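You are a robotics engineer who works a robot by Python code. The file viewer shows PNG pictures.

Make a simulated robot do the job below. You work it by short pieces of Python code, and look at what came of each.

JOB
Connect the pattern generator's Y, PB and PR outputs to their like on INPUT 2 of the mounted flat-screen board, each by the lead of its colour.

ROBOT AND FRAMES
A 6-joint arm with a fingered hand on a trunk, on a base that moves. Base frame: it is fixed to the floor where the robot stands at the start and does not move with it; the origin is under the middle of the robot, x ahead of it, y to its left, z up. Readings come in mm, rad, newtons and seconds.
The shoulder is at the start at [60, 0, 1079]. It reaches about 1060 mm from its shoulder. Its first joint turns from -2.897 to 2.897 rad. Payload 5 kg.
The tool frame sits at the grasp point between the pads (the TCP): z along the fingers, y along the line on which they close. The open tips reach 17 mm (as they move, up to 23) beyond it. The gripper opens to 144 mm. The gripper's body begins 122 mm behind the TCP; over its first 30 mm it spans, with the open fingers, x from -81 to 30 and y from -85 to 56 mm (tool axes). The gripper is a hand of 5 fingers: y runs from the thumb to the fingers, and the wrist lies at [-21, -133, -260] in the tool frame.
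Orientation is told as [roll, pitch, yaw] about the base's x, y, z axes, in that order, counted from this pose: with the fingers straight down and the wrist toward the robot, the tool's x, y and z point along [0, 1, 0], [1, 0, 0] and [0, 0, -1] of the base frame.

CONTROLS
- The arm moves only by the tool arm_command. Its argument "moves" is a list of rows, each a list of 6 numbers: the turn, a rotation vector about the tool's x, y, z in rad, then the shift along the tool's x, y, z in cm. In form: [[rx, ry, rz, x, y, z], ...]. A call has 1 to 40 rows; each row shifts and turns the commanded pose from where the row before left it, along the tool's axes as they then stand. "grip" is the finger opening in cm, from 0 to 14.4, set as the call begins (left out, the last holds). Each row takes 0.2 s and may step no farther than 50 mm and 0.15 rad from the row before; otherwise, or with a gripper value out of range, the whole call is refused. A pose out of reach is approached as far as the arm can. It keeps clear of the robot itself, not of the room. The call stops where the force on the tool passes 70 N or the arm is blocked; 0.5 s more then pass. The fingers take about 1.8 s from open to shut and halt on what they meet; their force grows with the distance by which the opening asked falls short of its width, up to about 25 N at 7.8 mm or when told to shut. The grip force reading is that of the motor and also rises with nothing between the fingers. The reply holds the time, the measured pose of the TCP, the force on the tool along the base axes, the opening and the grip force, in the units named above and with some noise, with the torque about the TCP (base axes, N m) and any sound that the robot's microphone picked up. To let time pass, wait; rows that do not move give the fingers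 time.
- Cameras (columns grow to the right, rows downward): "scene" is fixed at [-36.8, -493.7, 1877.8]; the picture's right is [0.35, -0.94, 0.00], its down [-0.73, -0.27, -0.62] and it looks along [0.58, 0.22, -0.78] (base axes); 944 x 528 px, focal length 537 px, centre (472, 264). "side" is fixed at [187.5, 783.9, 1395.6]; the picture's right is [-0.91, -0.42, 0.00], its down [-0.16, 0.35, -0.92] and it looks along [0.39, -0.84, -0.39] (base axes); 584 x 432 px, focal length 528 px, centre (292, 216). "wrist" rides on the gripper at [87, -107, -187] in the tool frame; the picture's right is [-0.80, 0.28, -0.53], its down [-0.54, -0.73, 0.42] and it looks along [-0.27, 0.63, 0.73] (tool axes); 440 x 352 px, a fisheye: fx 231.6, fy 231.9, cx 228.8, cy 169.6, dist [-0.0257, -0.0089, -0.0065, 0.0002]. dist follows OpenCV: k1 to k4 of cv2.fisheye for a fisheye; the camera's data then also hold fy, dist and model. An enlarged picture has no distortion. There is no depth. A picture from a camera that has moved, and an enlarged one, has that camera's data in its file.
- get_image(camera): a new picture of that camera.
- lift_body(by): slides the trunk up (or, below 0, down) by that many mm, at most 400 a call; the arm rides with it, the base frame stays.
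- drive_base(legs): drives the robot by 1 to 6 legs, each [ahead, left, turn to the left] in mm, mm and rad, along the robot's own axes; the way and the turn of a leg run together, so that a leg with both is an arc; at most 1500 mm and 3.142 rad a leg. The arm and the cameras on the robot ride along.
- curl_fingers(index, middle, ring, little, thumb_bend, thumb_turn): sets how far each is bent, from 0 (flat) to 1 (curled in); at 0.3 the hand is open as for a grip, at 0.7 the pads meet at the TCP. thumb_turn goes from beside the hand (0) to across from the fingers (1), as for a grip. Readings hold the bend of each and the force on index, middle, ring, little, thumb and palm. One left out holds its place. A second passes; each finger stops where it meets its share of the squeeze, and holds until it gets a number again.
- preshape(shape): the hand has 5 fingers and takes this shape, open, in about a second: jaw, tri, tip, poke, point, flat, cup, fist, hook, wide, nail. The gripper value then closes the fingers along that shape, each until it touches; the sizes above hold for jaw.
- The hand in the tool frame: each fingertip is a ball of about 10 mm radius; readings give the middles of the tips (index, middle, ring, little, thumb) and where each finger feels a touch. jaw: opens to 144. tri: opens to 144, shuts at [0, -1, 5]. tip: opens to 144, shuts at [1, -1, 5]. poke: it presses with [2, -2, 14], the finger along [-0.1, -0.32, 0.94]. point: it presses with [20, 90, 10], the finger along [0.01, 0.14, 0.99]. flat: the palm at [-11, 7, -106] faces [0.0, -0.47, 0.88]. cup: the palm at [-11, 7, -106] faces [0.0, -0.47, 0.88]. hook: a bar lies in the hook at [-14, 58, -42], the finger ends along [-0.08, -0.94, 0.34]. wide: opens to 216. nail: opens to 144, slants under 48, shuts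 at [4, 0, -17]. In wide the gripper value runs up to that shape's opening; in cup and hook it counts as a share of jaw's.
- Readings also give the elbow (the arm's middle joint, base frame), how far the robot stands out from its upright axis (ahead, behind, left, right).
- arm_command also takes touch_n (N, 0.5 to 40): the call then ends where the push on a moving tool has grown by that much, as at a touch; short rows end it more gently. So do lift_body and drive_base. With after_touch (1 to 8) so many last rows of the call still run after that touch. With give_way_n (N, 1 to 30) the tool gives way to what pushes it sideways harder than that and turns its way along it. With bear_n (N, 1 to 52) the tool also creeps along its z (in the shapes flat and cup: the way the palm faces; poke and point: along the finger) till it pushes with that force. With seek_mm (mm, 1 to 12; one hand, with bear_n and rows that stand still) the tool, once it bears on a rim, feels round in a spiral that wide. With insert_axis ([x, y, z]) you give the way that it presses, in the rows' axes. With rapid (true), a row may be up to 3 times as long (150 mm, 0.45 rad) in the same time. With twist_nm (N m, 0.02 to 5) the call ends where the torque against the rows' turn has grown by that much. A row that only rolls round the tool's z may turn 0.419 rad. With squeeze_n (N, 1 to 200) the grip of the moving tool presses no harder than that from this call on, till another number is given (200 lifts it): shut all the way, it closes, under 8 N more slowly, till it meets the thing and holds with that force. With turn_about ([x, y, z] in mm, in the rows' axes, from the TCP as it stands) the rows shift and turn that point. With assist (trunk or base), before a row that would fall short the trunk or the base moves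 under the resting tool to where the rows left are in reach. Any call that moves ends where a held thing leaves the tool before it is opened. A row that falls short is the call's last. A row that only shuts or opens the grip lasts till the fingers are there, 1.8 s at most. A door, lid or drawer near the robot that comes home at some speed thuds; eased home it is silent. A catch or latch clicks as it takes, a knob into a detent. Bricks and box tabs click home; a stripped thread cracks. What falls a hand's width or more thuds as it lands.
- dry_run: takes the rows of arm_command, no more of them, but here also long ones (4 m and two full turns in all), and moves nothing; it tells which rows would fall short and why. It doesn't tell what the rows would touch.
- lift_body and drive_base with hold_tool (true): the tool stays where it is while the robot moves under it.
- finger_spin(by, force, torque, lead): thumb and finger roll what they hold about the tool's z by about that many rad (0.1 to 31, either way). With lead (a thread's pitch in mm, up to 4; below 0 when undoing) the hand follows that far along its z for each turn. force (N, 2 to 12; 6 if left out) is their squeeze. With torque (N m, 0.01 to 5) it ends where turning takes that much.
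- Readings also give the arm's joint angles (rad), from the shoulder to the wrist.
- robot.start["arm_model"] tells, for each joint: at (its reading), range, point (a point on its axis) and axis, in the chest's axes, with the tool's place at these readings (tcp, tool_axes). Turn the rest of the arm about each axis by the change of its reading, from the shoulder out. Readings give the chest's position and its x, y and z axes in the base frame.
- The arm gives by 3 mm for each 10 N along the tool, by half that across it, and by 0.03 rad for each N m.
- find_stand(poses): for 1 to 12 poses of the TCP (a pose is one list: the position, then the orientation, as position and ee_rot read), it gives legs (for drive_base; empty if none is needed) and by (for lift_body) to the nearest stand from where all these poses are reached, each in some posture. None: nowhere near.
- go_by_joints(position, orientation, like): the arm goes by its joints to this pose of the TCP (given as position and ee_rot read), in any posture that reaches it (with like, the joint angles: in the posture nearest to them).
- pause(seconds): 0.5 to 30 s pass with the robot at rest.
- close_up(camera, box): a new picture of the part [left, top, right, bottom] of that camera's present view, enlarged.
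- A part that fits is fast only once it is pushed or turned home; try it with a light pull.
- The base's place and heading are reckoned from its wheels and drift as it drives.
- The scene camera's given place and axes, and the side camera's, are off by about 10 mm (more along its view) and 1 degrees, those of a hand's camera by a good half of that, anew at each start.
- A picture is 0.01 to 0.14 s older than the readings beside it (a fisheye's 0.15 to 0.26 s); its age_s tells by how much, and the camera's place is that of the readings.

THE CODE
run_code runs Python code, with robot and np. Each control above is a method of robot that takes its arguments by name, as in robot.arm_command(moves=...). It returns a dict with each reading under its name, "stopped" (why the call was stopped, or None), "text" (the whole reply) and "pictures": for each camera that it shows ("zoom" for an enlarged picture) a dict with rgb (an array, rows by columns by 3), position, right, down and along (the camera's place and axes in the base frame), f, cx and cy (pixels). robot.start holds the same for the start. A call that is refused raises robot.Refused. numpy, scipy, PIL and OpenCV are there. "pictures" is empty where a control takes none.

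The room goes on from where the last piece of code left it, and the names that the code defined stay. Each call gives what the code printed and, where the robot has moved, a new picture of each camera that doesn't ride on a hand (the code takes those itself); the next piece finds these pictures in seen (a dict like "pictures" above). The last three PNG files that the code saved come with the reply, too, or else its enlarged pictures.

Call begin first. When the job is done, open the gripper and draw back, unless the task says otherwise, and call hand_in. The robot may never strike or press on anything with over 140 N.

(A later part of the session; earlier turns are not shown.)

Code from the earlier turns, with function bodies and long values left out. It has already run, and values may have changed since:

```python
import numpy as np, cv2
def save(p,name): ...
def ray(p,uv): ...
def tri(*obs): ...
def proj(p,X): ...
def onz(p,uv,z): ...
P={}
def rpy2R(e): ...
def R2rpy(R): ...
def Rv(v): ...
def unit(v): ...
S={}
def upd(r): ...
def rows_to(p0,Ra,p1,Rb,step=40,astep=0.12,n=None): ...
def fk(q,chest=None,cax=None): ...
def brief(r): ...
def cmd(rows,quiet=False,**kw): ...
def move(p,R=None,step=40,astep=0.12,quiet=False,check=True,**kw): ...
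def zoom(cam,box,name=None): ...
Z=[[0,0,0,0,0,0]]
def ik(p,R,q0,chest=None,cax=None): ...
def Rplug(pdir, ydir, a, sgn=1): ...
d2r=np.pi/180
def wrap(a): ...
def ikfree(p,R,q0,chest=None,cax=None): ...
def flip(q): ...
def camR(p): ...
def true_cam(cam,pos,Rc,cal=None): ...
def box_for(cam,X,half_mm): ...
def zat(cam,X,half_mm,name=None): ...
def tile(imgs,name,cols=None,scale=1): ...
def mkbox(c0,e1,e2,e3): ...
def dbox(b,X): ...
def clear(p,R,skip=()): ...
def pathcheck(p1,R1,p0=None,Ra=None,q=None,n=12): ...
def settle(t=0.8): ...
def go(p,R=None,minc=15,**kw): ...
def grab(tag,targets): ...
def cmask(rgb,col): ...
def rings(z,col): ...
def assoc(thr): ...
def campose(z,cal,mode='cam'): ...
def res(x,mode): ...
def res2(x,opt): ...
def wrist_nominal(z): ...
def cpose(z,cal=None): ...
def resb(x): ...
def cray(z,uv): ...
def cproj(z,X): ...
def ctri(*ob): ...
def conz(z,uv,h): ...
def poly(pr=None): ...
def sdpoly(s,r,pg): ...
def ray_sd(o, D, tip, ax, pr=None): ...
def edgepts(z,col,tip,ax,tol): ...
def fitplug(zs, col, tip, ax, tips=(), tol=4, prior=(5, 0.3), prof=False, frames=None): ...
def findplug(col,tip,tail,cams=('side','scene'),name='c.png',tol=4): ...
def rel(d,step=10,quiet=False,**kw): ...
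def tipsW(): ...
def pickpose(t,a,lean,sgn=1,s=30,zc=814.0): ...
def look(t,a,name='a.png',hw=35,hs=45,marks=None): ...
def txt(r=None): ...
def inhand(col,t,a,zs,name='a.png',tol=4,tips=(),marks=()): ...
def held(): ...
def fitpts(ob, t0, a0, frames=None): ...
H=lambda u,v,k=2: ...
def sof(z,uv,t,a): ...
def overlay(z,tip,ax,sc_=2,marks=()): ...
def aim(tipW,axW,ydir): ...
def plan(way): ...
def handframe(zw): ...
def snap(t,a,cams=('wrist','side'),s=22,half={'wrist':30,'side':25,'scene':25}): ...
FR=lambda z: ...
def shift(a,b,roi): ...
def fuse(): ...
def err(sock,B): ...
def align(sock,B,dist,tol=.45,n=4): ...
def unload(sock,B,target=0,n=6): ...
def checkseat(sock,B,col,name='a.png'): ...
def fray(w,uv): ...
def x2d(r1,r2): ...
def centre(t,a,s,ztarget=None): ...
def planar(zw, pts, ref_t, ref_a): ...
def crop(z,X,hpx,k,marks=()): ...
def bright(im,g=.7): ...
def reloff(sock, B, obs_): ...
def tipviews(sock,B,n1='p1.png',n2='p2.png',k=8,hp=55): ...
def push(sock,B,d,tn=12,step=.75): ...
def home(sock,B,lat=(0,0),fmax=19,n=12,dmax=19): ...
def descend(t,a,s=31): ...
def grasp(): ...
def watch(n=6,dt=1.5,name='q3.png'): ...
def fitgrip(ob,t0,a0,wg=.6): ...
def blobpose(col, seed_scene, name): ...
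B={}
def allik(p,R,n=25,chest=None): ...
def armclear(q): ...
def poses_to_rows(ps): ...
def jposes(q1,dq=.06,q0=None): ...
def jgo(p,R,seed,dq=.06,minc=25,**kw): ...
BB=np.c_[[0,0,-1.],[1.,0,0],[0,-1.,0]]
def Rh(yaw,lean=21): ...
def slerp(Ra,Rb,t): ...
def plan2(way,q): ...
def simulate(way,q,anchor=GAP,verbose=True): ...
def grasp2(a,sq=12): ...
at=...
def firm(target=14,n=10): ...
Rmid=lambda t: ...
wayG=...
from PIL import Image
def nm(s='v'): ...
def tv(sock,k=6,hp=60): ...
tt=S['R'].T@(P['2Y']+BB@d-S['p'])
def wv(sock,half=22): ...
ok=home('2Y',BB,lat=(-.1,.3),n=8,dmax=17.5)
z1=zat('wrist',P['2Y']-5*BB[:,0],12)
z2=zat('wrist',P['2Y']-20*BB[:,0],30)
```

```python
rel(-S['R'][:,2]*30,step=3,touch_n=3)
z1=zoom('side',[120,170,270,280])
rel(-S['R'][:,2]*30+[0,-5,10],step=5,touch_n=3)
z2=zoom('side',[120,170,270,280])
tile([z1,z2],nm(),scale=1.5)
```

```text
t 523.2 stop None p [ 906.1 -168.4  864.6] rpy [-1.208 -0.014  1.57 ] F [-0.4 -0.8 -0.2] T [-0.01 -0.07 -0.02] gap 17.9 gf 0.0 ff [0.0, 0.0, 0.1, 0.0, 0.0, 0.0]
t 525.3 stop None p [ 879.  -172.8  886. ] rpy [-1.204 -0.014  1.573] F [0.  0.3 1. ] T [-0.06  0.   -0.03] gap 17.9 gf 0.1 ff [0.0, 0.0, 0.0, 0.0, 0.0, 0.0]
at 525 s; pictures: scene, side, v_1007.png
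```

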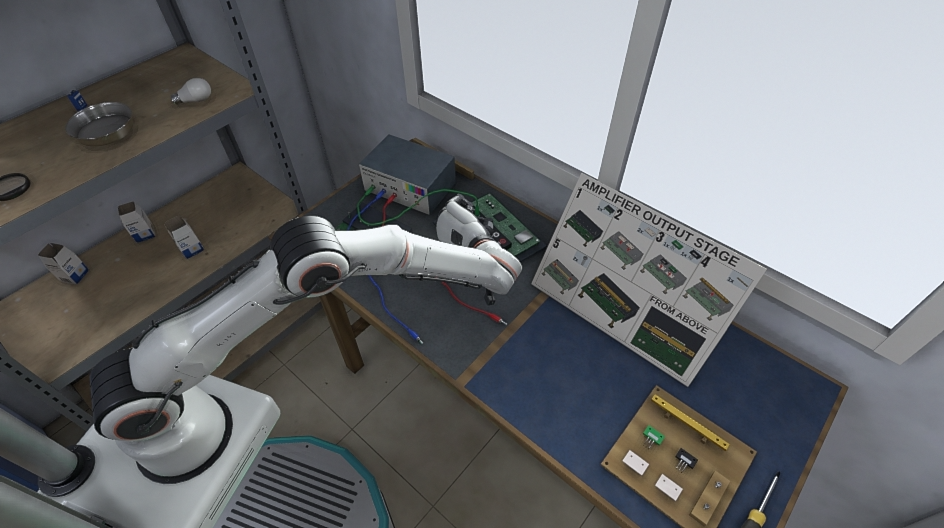

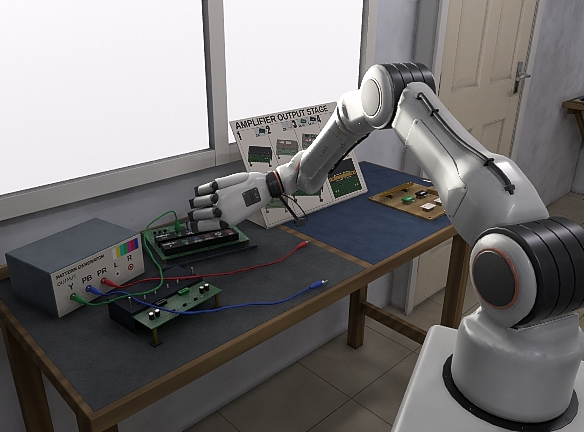

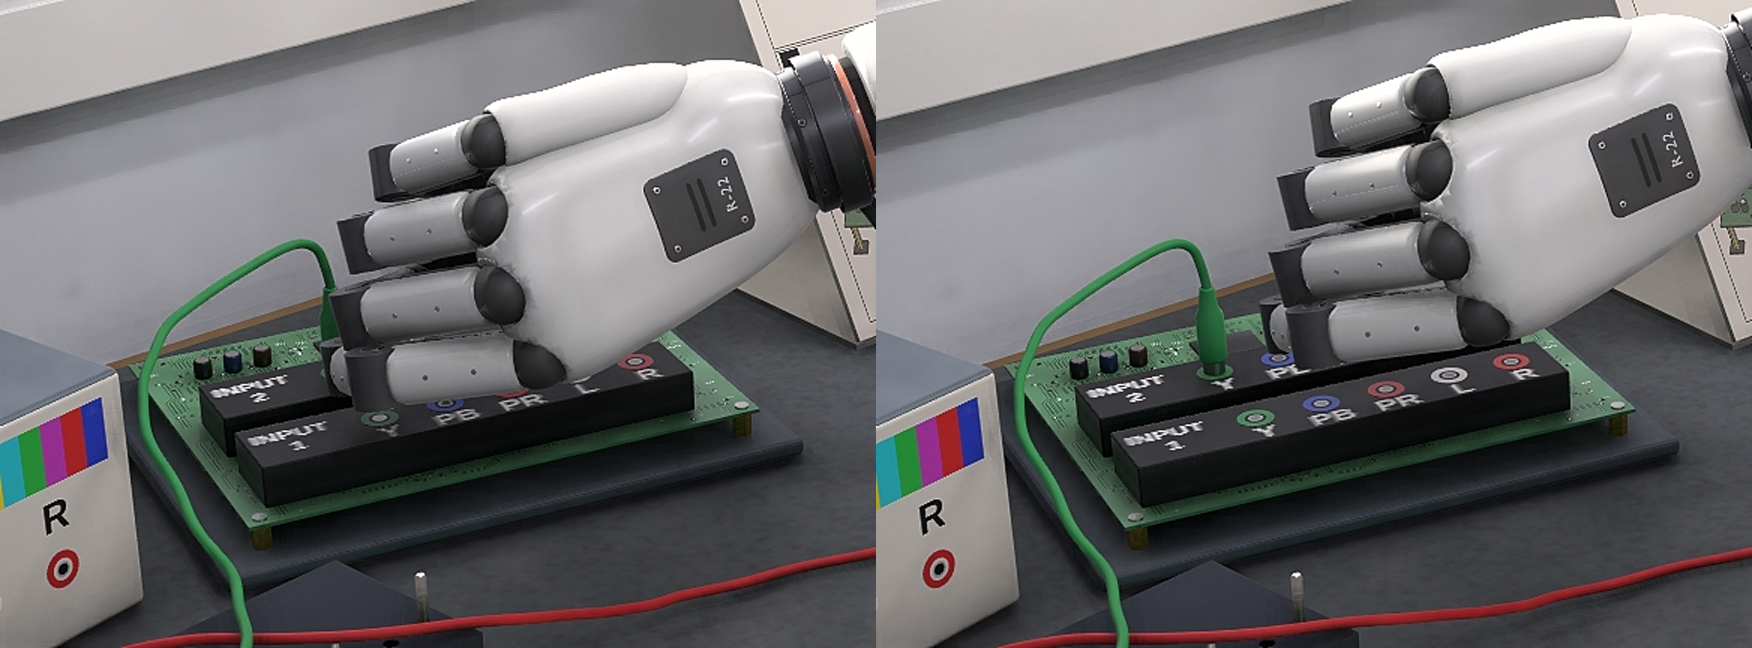

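```python
print([ (np.round(w[0],1)) for w in wayG])
go(S['p']+[-60,-10,110],step=15,minc=10,touch_n=4)
print(B)
```

```text
[array([ 630, -175,  855]), array([ 660, -150,  920]), array([ 700, -120,  980]), array([ 750, -100, 1020]), array([ 860, -135, 1010]), array([ 931.3, -169.4,  916.6])]
t 531.6 stop None p [ 817.9 -184.4  995. ] rpy [-1.204 -0.014  1.573] F [-0.1 -0.5  0. ] T [-0.01  0.02  0.01] gap 17.9 gf 0.0 ff [0.1, 0.0, 0.1, 0.0, 0.0, 0.1]
{'g': (array([ 599.941, -232.387,  804.648]), array([-0.452, -0.892, -0.004])), 'b': (array([ 533.198, -172.152,  804.661]), array([-0.447, -0.895, -0.006])), 'r': (array([ 644.344, -337.907,  804.245]), array([-0.261, -0.965, -0.01 ]))}
at 532 s; pictures: scene, side
```

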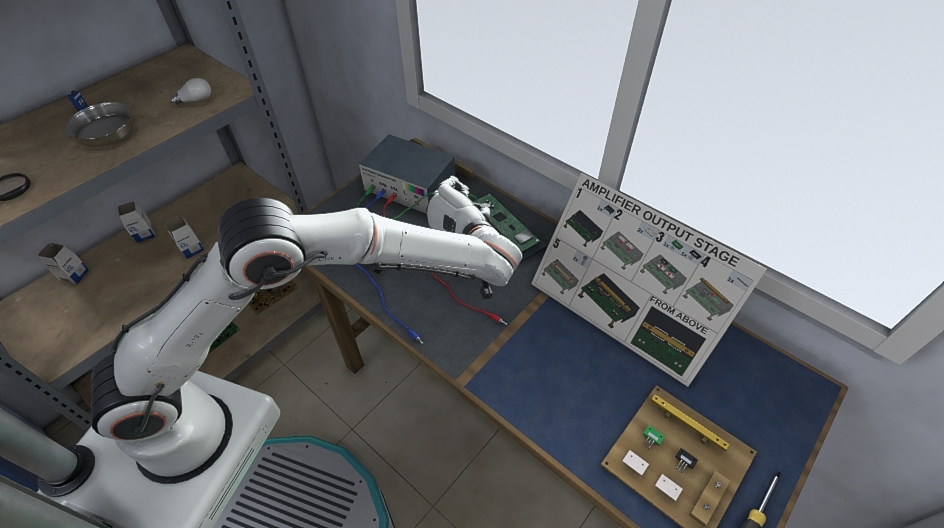

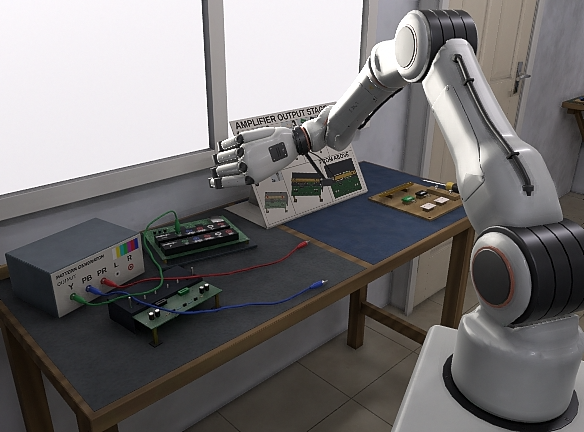

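```python
tb,ab=blobpose('b',(413,335),nm('blue'));print(tb,ab)
z1=zoom('side',[60,230,240,350]);tile([bright(z1['rgb'])],nm('leads'),scale=2)
cmd(Z*3,grip=2.2)
pp,pR=pickpose(tb,ab,23*d2r,s=33);print(pp,pR)
print(clear(pp,pR)[:4])
```

```text
[ 533.364 -172.1    804.612] [-0.446 -0.895 -0.005]
t 532.5 stop None p [ 817.9 -184.3  995. ] rpy [-1.204 -0.014  1.573] F [ 0.  -0.8  0. ] T [0.04 0.01 0.  ] gap 20.7 gf 0.1 ff [0.1, 0.1, 0.1, 0.0, 0.0, 0.0]
[ 545.736 -145.738  797.291] [[-0.411 -0.895 -0.174]
 [-0.824  0.446 -0.35 ]
 [ 0.391  0.    -0.921]]
[(1.1, 'table', 'itip'), (104.1, 'amp', 'palm2'), (122.5, 'pins', 'wr1'), (126.2, 'sink', 'wr1')]
at 532 s; pictures: scene, side, blue_1008.png, leads_1009.png
```

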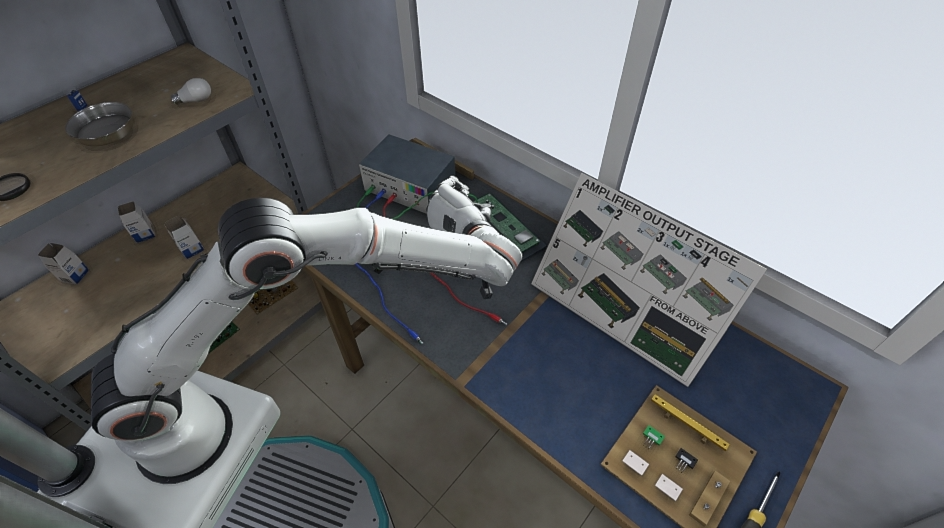

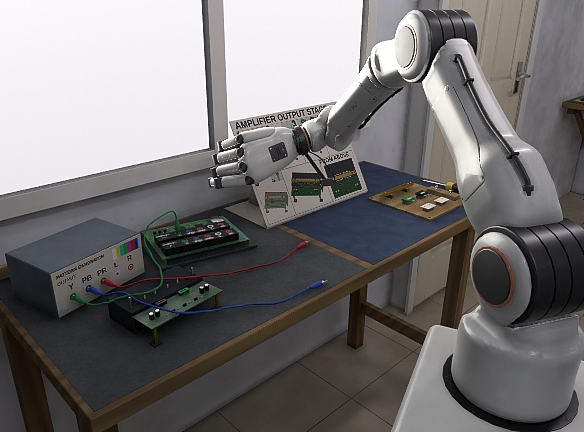

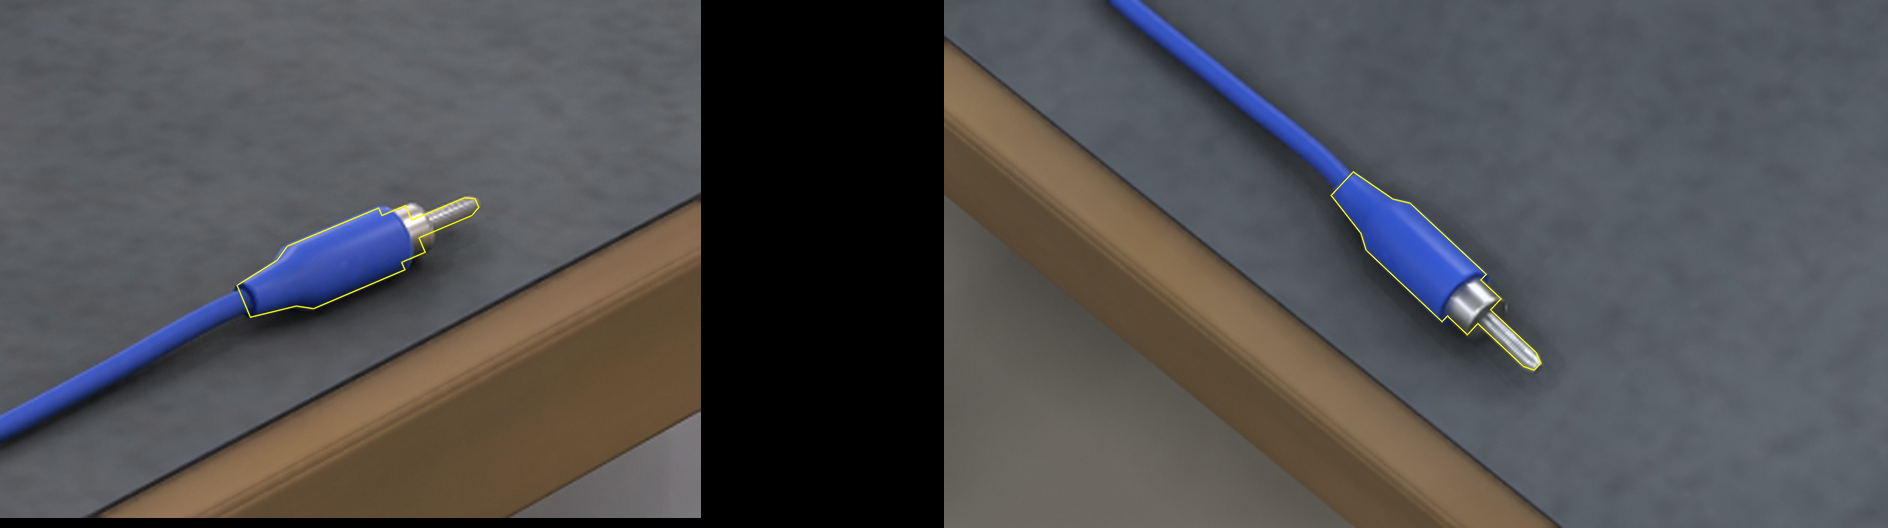

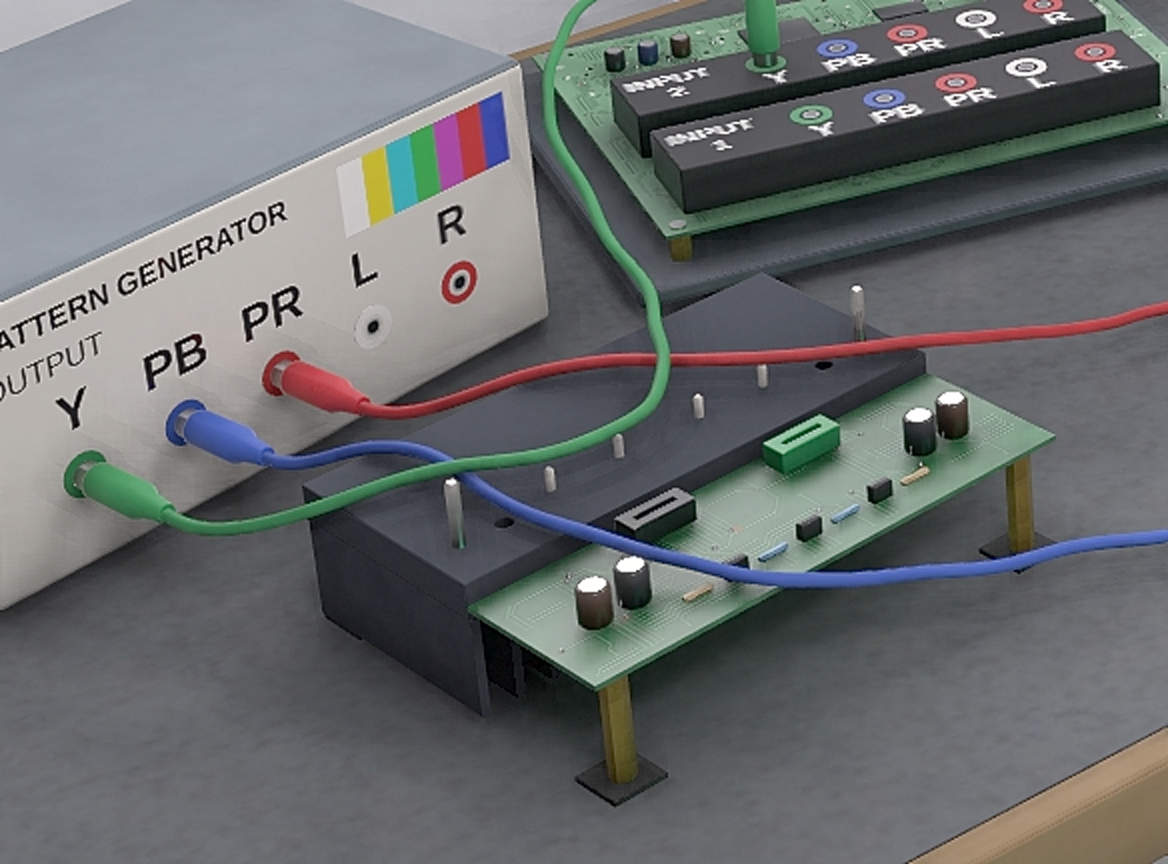

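```python
settle(.6)
pp,pR=pickpose(tb,ab,23*d2r,s=33)
jgo(pp+[0,0,90],pR,[.41,.83,0,1.52,-.83,1.8,2.88])
move(pp+[0,0,25],pR,step=12,touch_n=4);settle();fuse()
zs=snap(tb,ab,cams=('wrist','scene'),half={'wrist':40,'scene':40})
tile([bright(overlay(zs[0],tb,ab,1.6,marks=tipsW())),bright(overlay(zs[1],tb,ab,1.2,marks=tipsW()))],nm())
centre(tb,ab,33)
```

```text
q [ 0.4   0.68  0.    1.53 -0.94  2.    2.76] 3.5504872527729787e-13 (55.9, 'table', 'itip')
t 540.4 stop None p [ 546.  -145.2  885.6] rpy [ 0.398 -0.004  2.679] F [ 1.2  0.3 -0.2] T [ 0.02  0.02 -0.01] gap 20.7 gf 0.1 ff [0.0, 0.1, 0.0, 0.0, 0.0, 0.0]
now q [ 0.396  0.682  0.     1.518 -0.942  2.012  2.752]
t 543.4 stop None p [ 545.1 -144.2  821.7] rpy [0.399 0.005 2.679] F [0.8 0.  0. ] T [ 0.    0.   -0.01] gap 20.7 gf 0.0 ff [0.0, 0.0, 0.0, 0.1, 0.1, 0.0]
centre err [ 1.846 -1.341] ball z 839.1181570977419
at 544 s; pictures: scene, side
```

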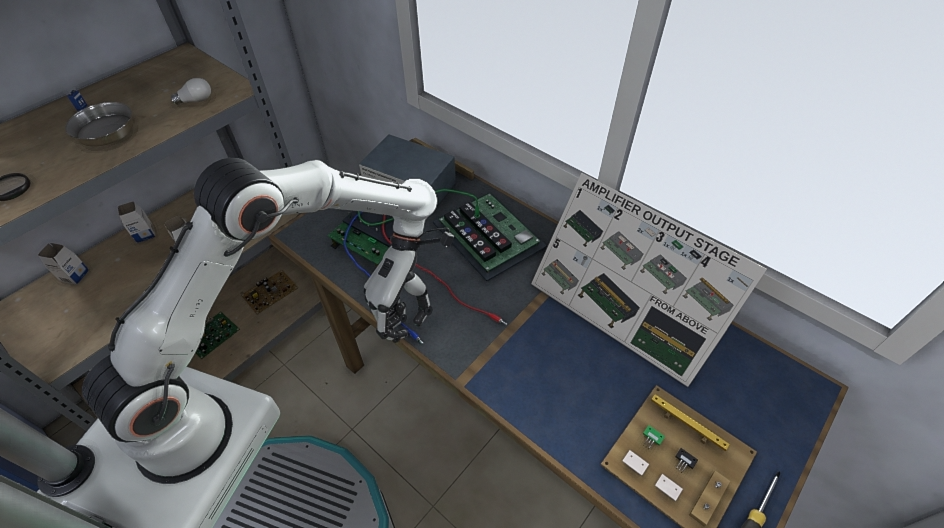

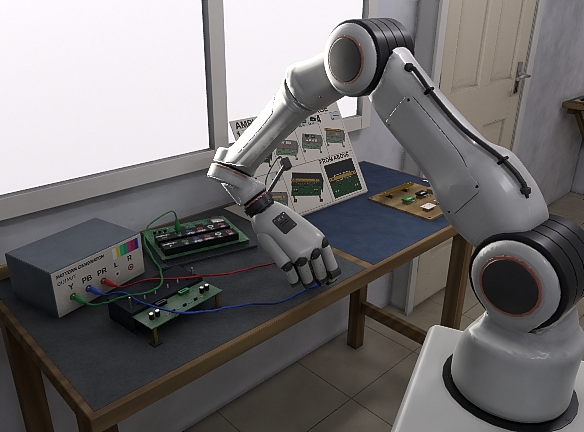

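```python
_tile=tile
def tile(imgs,name,cols=None,scale=1):
    _tile(imgs,name,cols,scale);im=Image.open(name)
    if max(im.size)>1900:
        k=1900/max(im.size);im.resize((int(im.size[0]*k),int(im.size[1]*k)),Image.LANCZOS).save(name);print('scaled',k)
tile([bright(overlay(zs[0],tb,ab,1.6,marks=tipsW())),bright(overlay(zs[1],tb,ab,1.0,marks=tipsW()))],nm())
```

```text
at 544 s; pictures: v_1011.png
```

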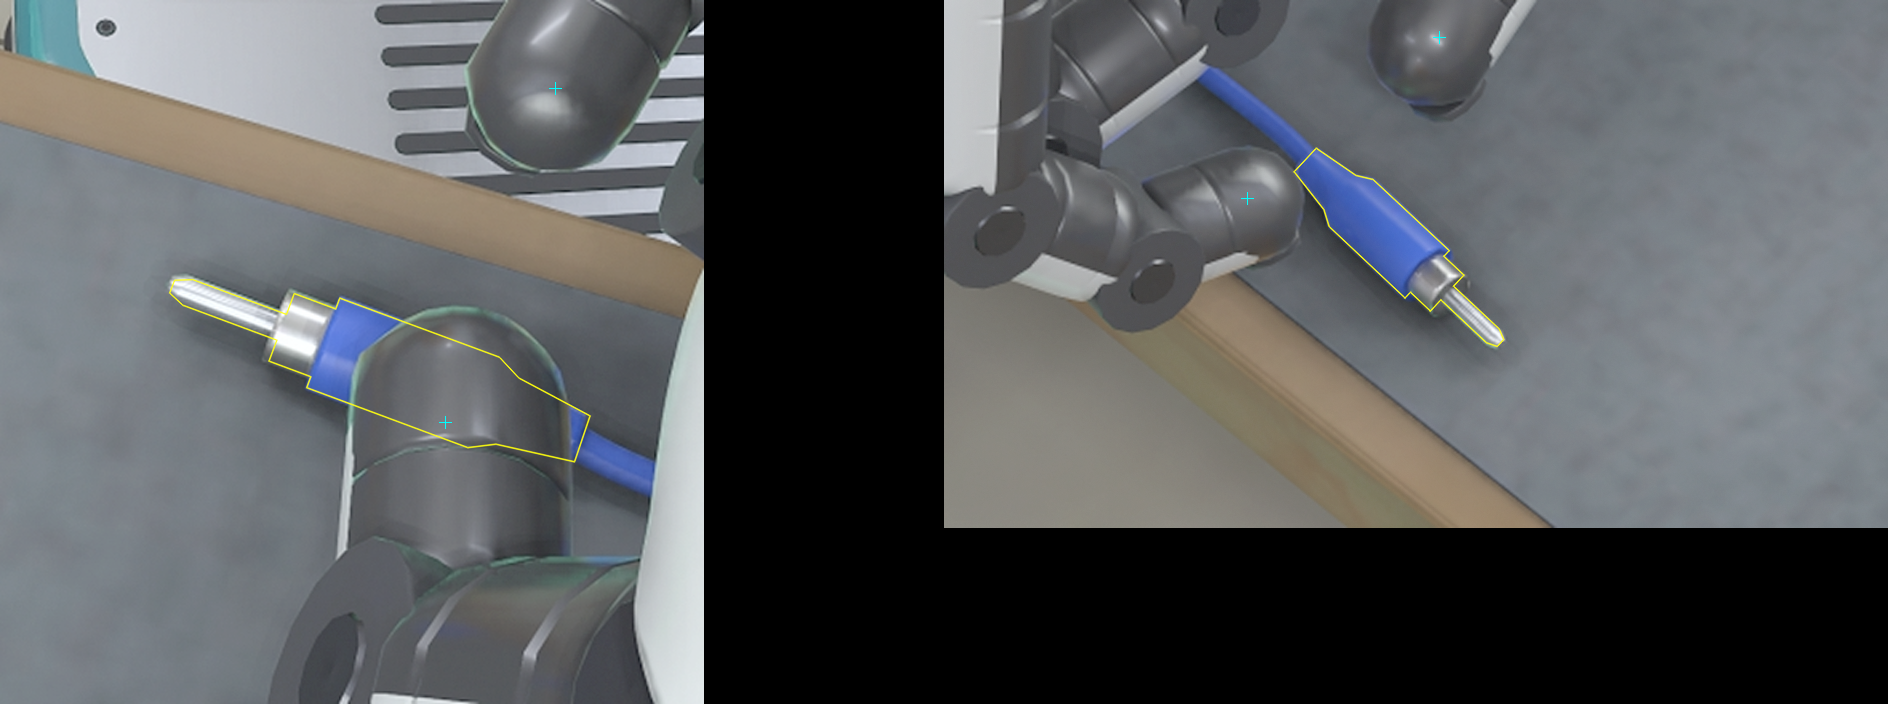

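```python
move(pp+[0,0,5],pR,step=4,touch_n=3);settle();fuse()
descend(tb,ab,33)
zs=snap(tb,ab,cams=('wrist','scene'),half={'wrist':40,'scene':40})
tile([bright(overlay(zs[0],tb,ab,1.6,marks=tipsW())),bright(overlay(zs[1],tb,ab,1.0,marks=tipsW()))],nm())
```

```text
t 545.7 stop None p [ 545.1 -148.2  802.9] rpy [ 0.406 -0.002  2.68 ] F [ 0.1 -0.3  0.5] T [-0.01 -0.01  0.01] gap 20.7 gf 0.1 ff [0.1, 0.0, 0.1, 0.1, 0.1, 0.0]
centre err [-2.327  0.698] ball z 819.588085383362
centre err [1.295 0.019] ball z 817.4846007676387
time_s: 552.7 | position: [545.9, -146.6, 795.3] | ee_rot: [0.406, -0.002, 2.68] | wrist_force: [0.5, -0.3, 0.7] | mean force: [0.19, 0.2, 1.08] | torque: [-0.04, 0.0, -0.03] | finger_gap: 22.3 | grip_force: 0.1 | finger forces: [0.0, 0.1, 0.0, 0.0, 0.8, 0.0] | fingertips: [[2.7, 21.1, -15.9], [-12.3, -4.9, -66.8], [-34.4, -10.0, -79.4], [-52.0, -12.1, -87.2], [3.0, -22.0, -18.0]] | touch: [-, -, -, -, [-3.1, -14.3, -5.2]]
stopped in row 13: the force on the tool changed by as much as was asked; the commanded pose now lies on the row's line, as far along as the tool got [array([ 528.201, -133.959,  810.728]), array([ 567.046, -152.65 ,  812.689])]
centre err [-0.868 -0.097] ball z 811.7081996419113
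at 553 s; pictures: scene, side, v_1012.png
```

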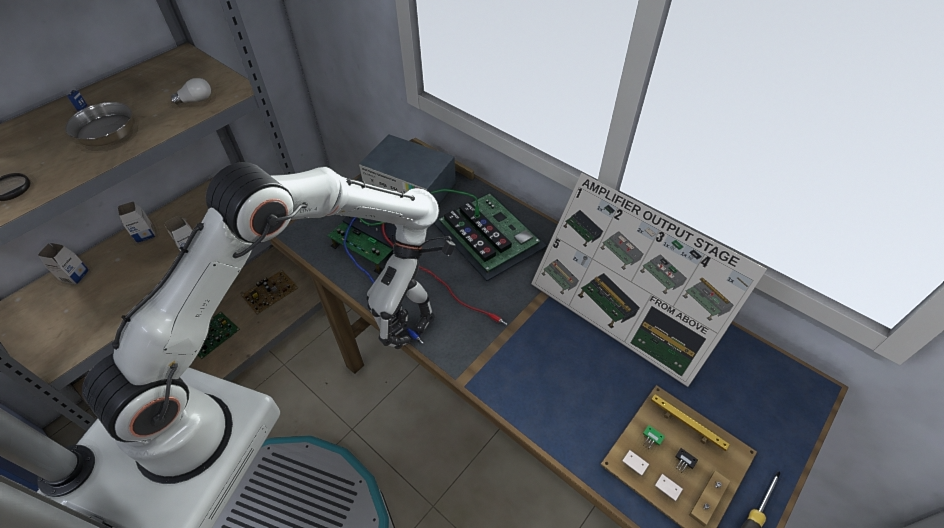

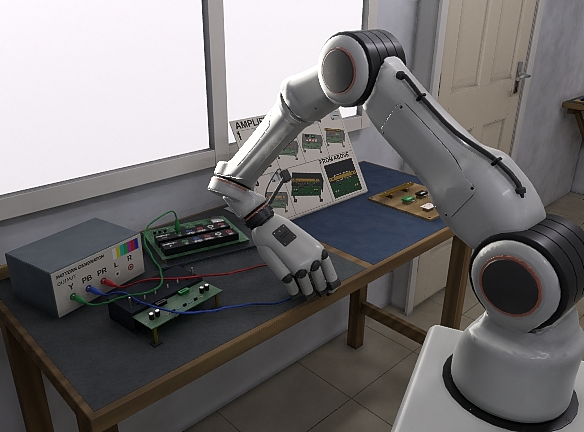

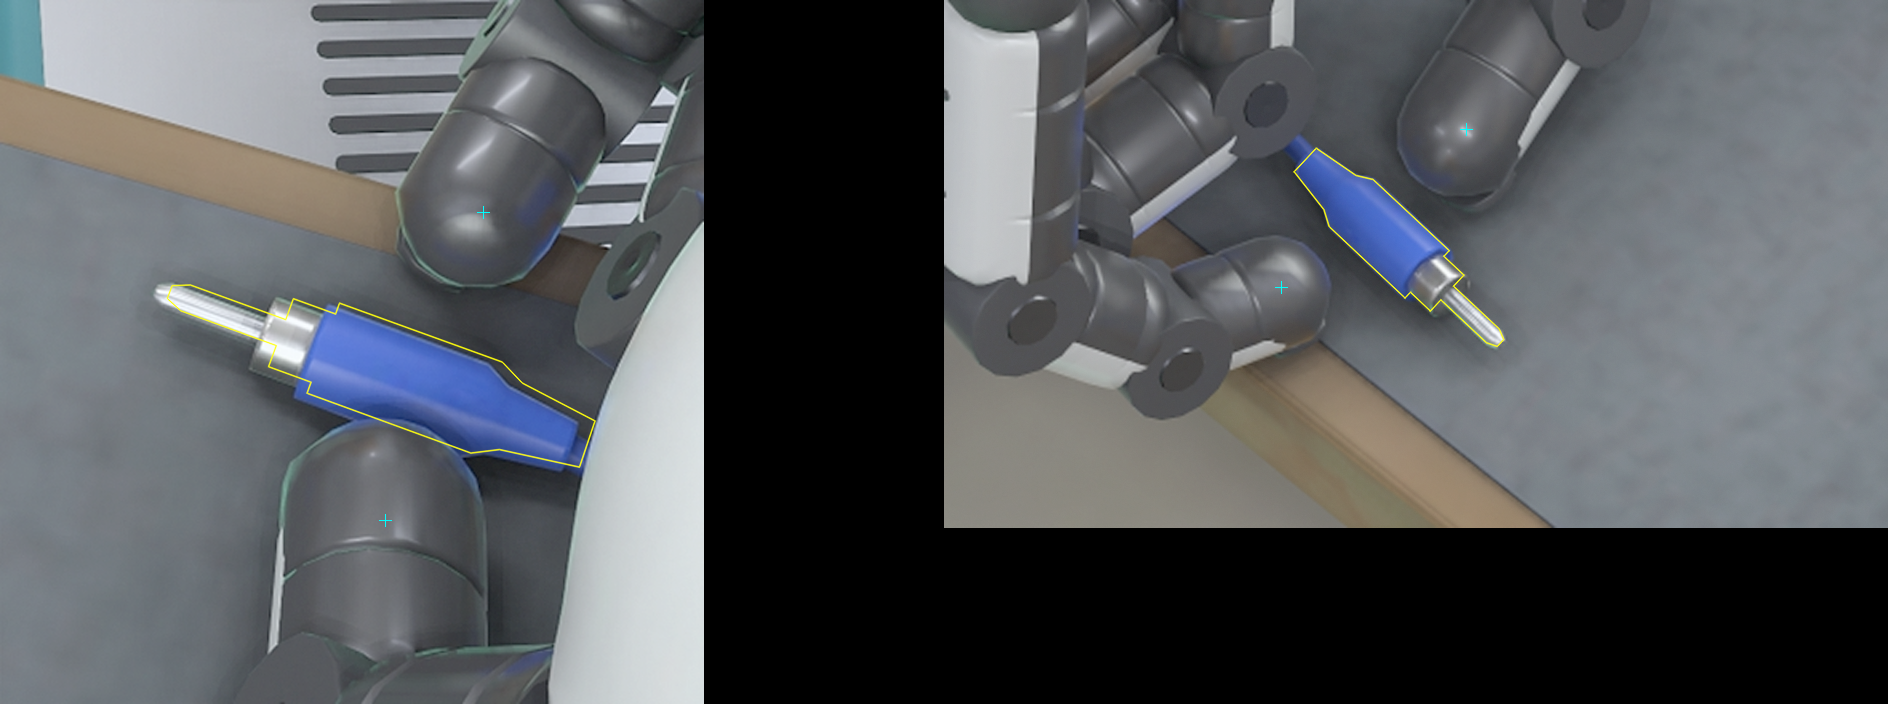

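```python
ttG,atG=tt.copy(),at.copy()
tt=S['R'].T@(tb+ab*.8-S['p']);at=S['R'].T@ab;print(tt,at)
grasp2(ab)
t,a=held()
zs=snap(t,a,cams=('wrist','scene'))
tile([bright(overlay(zs[0],t,a,2)),bright(overlay(zs[1],t,a,1.0))],nm())
```

```text
[30.287 -0.512  2.6  ] [0.916 0.001 0.4  ]
time_s: 555.6 | position: [545.9, -146.2, 795.3] | ee_rot: [0.406, -0.002, 2.68] | wrist_force: [0.9, 0.8, 1.1] | mean force: [0.77, 0.22, 0.9] | torque: [-0.01, 0.03, -0.02] | finger_gap: 4.1 | grip_force: 5.3 | finger forces: [3.4, 0.0, 0.0, 0.1, 3.7, 0.0] | fingertips: [[4.6, 11.4, -16.5], [-12.0, -3.3, -80.3], [-35.9, -7.2, -90.1], [-52.5, -8.6, -96.9], [2.8, -15.1, -18.3]] | touch: [[3.5, 2.6, -13.4], -, -, -, [1.4, -7.5, -12.4]]
time_s: 557.4 | position: [548.8, -138.1, 819.5] | ee_rot: [0.404, -0.002, 2.681] | wrist_force: [-0.3, 0.0, -0.1] | torque: [0.0, 0.02, 0.03] | finger_gap: 3.7 | grip_force: 3.2 | finger forces: [2.2, 0.1, 0.1, 0.1, 2.3, 0.0] | fingertips: [[5.1, 9.9, -16.6], [-12.4, -4.1, -77.2], [-36.6, -8.0, -87.0], [-52.0, -8.6, -94.7], [2.8, -15.1, -18.3]] | touch: [[3.4, 3.4, -13.1], -, -, -, [4.5, -5.7, -11.9]]
time_s: 561.0 | position: [548.8, -138.2, 819.3] | ee_rot: [0.407, -0.001, 2.68] | wrist_force: [0.7, 0.0, -0.5] | mean force: [0.15, 0.09, -0.17] | torque: [-0.02, -0.01, -0.01] | finger_gap: 2.9 | grip_force: 5.1 | finger forces: [4.4, 0.0, 0.0, 0.0, 4.3, 0.0] | fingertips: [[5.1, 9.9, -16.6], [-11.9, -3.1, -80.6], [-35.9, -7.2, -90.3], [-52.1, -8.3, -98.4], [4.1, -13.6, -18.0]] | touch: [[3.1, 2.6, -11.2], -, -, -, [3.2, -5.6, -10.9]]
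at 561 s; pictures: scene, side, v_1013.png
```

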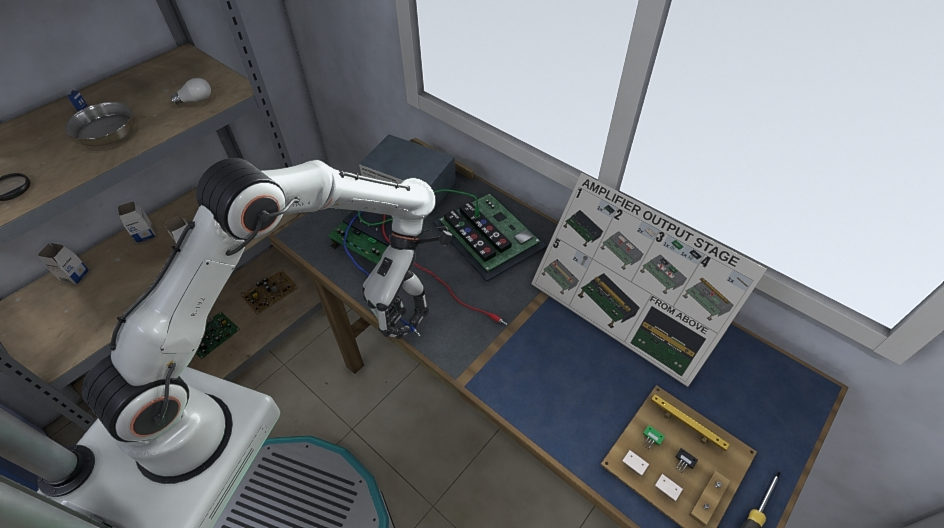

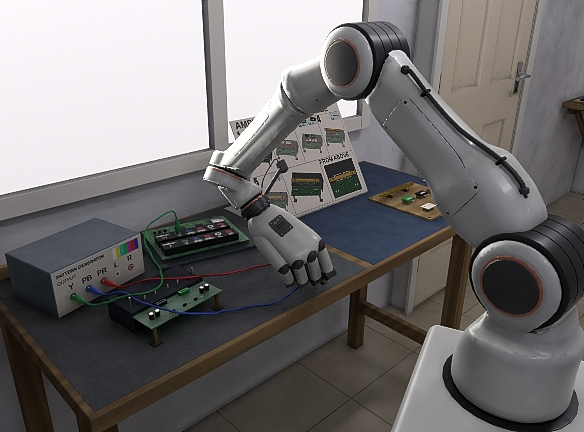

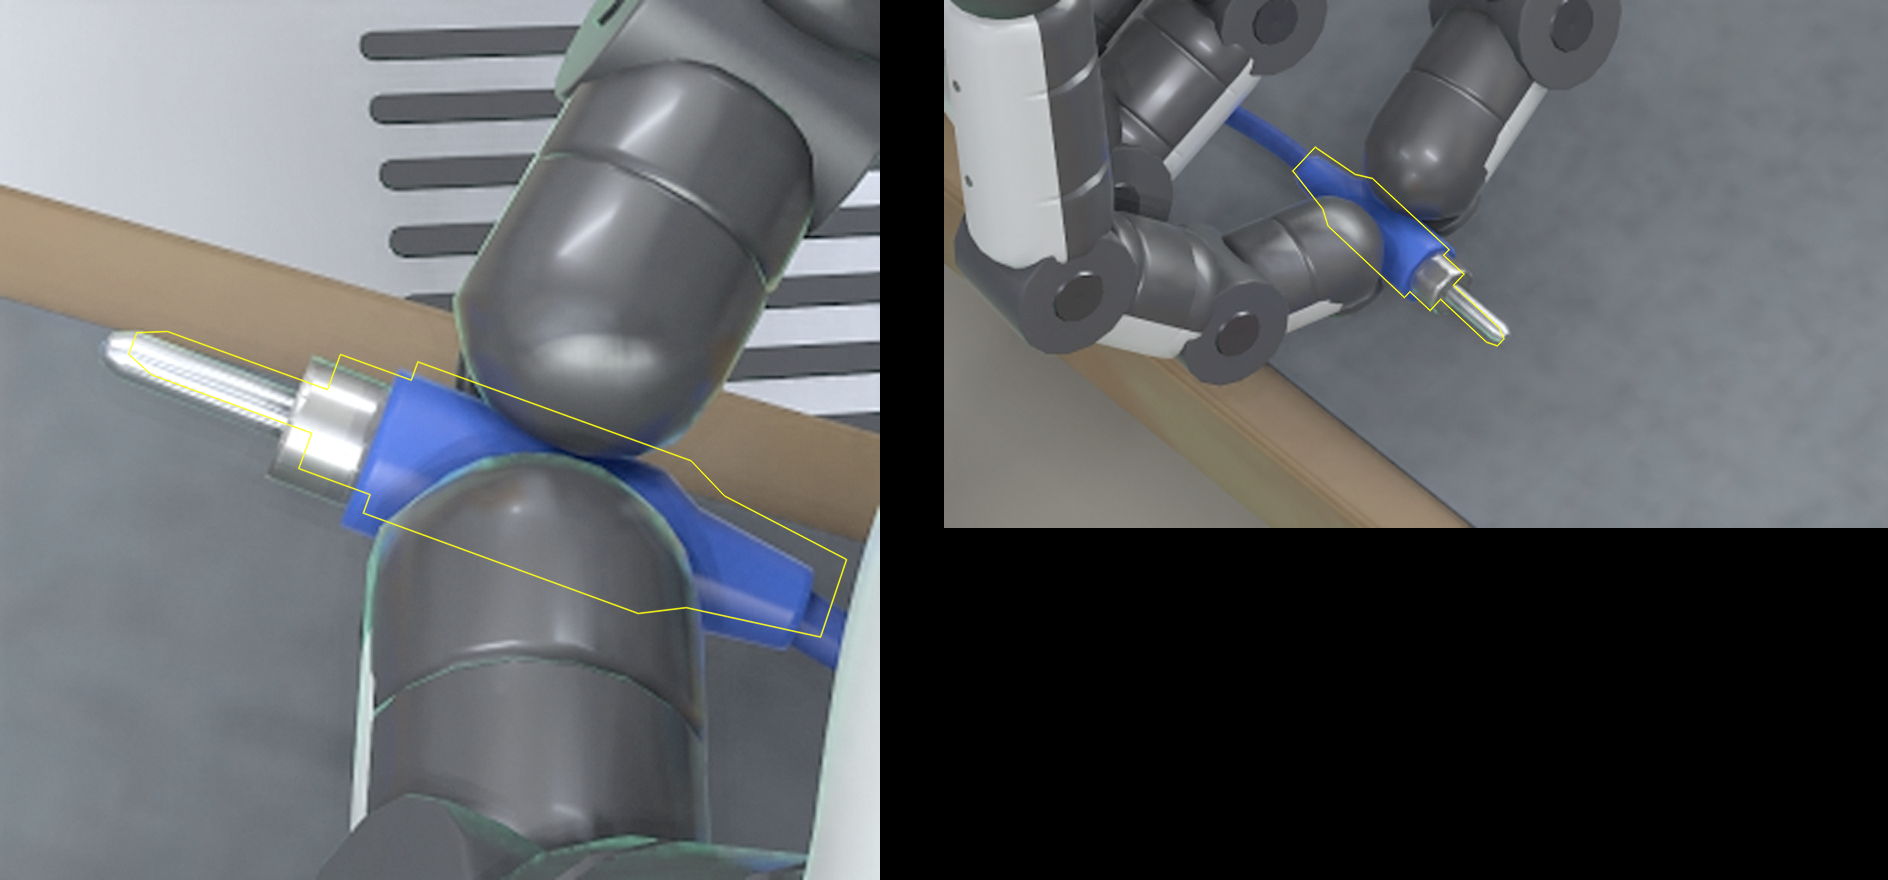

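```python
ob=[(zs[0],H(103,346),0),(zs[0],H(801,608),52),(zs[0],H(291,416),13.5),(zs[1],H(1508-944,338,1),0),(zs[1],H(1304-944,160,1),52)]
tt,at=fitpts(ob,tt,at,lambda z:z['fr']);print(tt,at,np.degrees(np.arcsin(at[2])))
r=cmd(Z*8,grip=0,squeeze_n=17);settle(1.5);fuse();txt()
t,a=held()
zs=snap(t,a,cams=('wrist','scene'))
tile([bright(overlay(zs[0],t,a,2)),bright(overlay(zs[1],t,a,1.0))],nm())
pI,RI=aim(P['2PB']+[0,0,60],[0,0,-1],[0,1,0]);R_a=S['R'].copy();Rmid=lambda t:slerp(R_a,RI,t)
wayB=[(np.array([580,-110,860.]),Rmid(.05)),(np.array([620,-100,925.]),Rmid(.3)),(np.array([680,-90,985.]),Rmid(.6)),(np.array([745,-95,1020.]),Rmid(.9)),(np.array([850,-150,1010.]),RI),(pI+[-5,0,40],RI),(pI,RI)]
simulate([(S['p'],S['R'])]+wayB,S['q'])
```

```text
fit rms 0.34
[31.856 -1.751  1.985] [ 0.93  -0.013  0.369] 21.626885953249758
t 562.7 stop None p [ 548.8 -138.2  819.3] rpy [ 0.407 -0.001  2.68 ] F [ 0.7 -0.2  0.3] T [ 0.01  0.01 -0.01] gap 1.9 gf 7.8 ff [6.8, 0.0, 0.1, 0.1, 6.7, 0.0]
time_s: 564.2 | position: [548.8, -138.2, 819.3] | ee_rot: [0.407, -0.001, 2.68] | wrist_force: [0.1, -0.5, -0.2] | mean force: [-0.32, 0.0, -0.06] | torque: [0.0, 0.0, 0.01] | finger_gap: 1.9 | grip_force: 7.8 | finger forces: [6.8, 0.0, 0.0, 0.0, 6.7, 0.0] | fingertips: [[4.6, 9.6, -15.2], [-12.1, -3.0, -82.8], [-34.5, -6.4, -93.0], [-51.9, -7.6, -100.6], [3.2, -13.5, -17.7]] | touch: [[2.7, 2.6, -11.1], -, -, -, [0.7, -5.6, -10.0]]
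[ 580. -110.  860.] ((22.4, 'table', 'itip'), array([ 0.36,  0.73,  0.  ,  1.48, -0.81,  1.94,  2.83]), 'min|q6|', 1.85, 'inlim', True, np.float64(0.0)) plug dir [-0.47 -0.88 -0.04] span 291
[ 620. -100.  925.] ((63.2, 'table', 'itip'), array([ 0.51,  0.54,  0.  ,  1.51, -0.42,  1.84,  2.76]), 'min|q6|', 1.84, 'inlim', True, np.float64(0.0)) plug dir [-0.57 -0.72 -0.41] span 278
[680. -90. 985.] ((124.7, 'table', 'itip'), array([0.67, 0.42, 0.  , 1.61, 0.13, 1.67, 2.65]), 'min|q6|', 1.67, 'inlim', True, np.float64(0.0)) plug dir [-0.46 -0.42 -0.79] span 280
[ 745.  -95. 1020.] ((153.6, 'amp', 'itip'), array([0.78, 0.42, 0.  , 1.77, 0.74, 1.55, 2.39]), 'min|q6|', 1.55, 'inlim', True, np.float64(0.0)) plug dir [-0.14 -0.09 -0.99] span 293
[ 850. -150. 1010.] ((159.5, 'blocks', 'ttip'), array([0.75, 0.71, 0.  , 1.45, 0.95, 1.55, 2.38]), 'min|q6|', 1.55, 'inlim', True, np.float64(0.0)) plug dir [ 0.  0. -1.] span 330
[ 912. -192.  971.] ((117.4, 'board', 'cam'), array([0.73, 0.98, 0.  , 1.08, 0.92, 1.55, 2.49]), 'min|q6|', 1.55, 'inlim', True, np.float64(0.0)) plug dir [ 0.  0. -1.] span 362
[ 917. -192.  931.] ((80.0, 'blocks', 'itip'), array([0.73, 1.05, 0.  , 1.05, 0.94, 1.54, 2.45]), 'min|q6|', 1.54, 'inlim', True, np.float64(0.0)) plug dir [ 0.  0. -1.] span 350
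at 564 s; pictures: scene, side, v_1014.png
```

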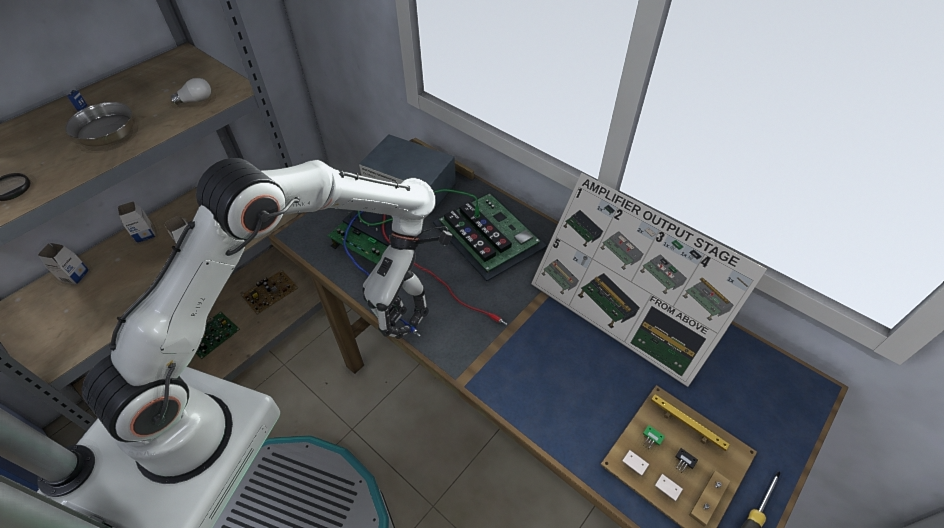

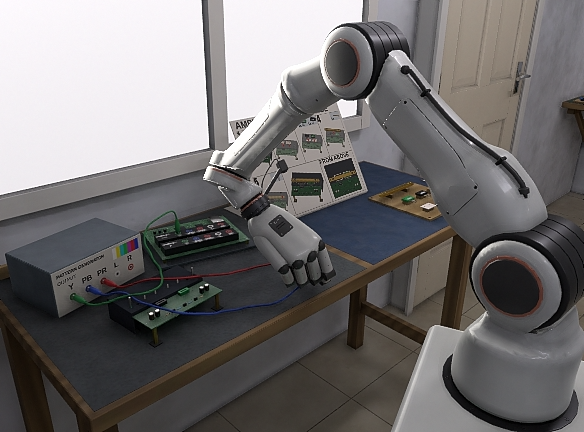

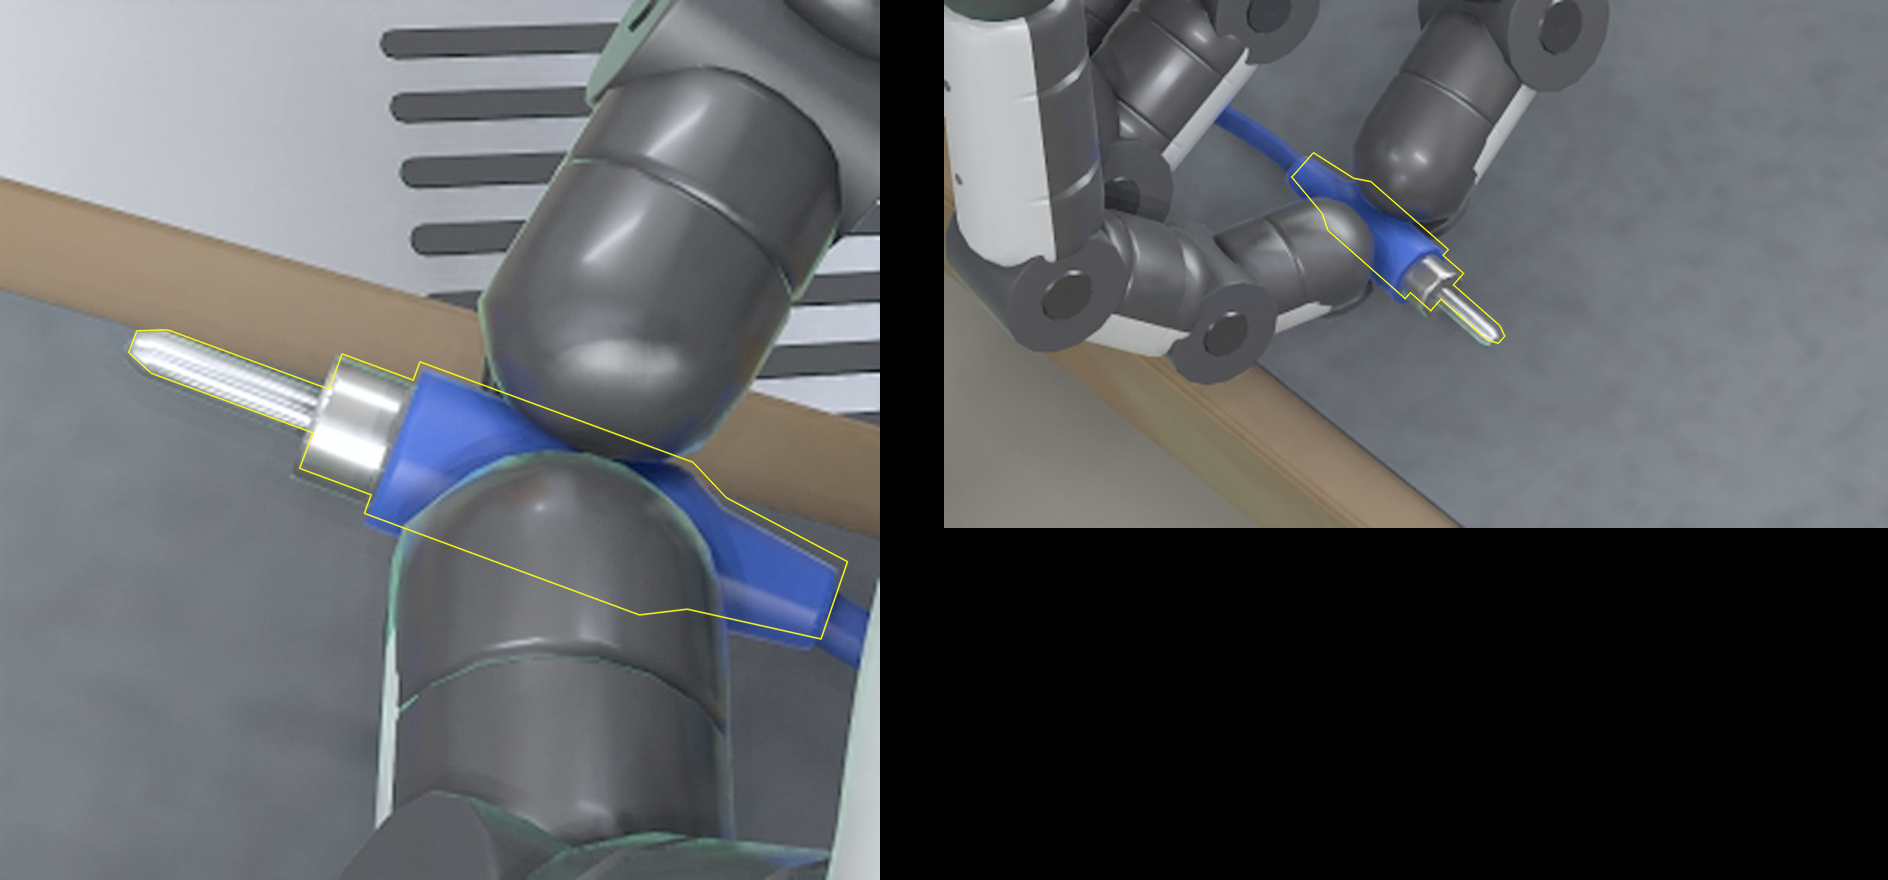

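```python
ims=[]
for w in wayB[:3]:
    r=go(*w,step=8,astep=.04,minc=10,touch_n=3.5)
    ims.append(zoom('side',[60,150,340,360]))
    if r['stopped']: break
t,a=held();zw=zat('wrist',t-22*a,30)
tile(ims+[bright(overlay(zw,t,a,1))],nm(),cols=2,scale=1.3)
```

```text
t 567.8 stop None p [ 580.3 -110.1  859.8] rpy [0.338 0.041 2.639] F [-0.4  1.3  0. ] T [-0.02  0.03  0.  ] gap 1.9 gf 6.8 ff [6.8, 0.0, 0.0, 0.0, 6.7, 0.0]
t 572.1 stop None p [ 619.4 -100.4  925.3] rpy [-0.064  0.189  2.363] F [ 0.2 -0.5 -0.4] T [-0.05  0.02  0.03] gap 1.9 gf 7.9 ff [7.1, 0.1, 0.0, 0.0, 6.6, 0.0]
t 577.0 stop None p [681.1 -90.7 984.7] rpy [-0.565  0.224  1.997] F [-0.1  1.3 -1.2] T [-0.04  0.   -0.01] gap 0.5 gf 16.9 ff [16.2, 0.0, 0.0, 0.0, 13.9, 0.0]
at 577 s; pictures: scene, side, v_1015.png
```

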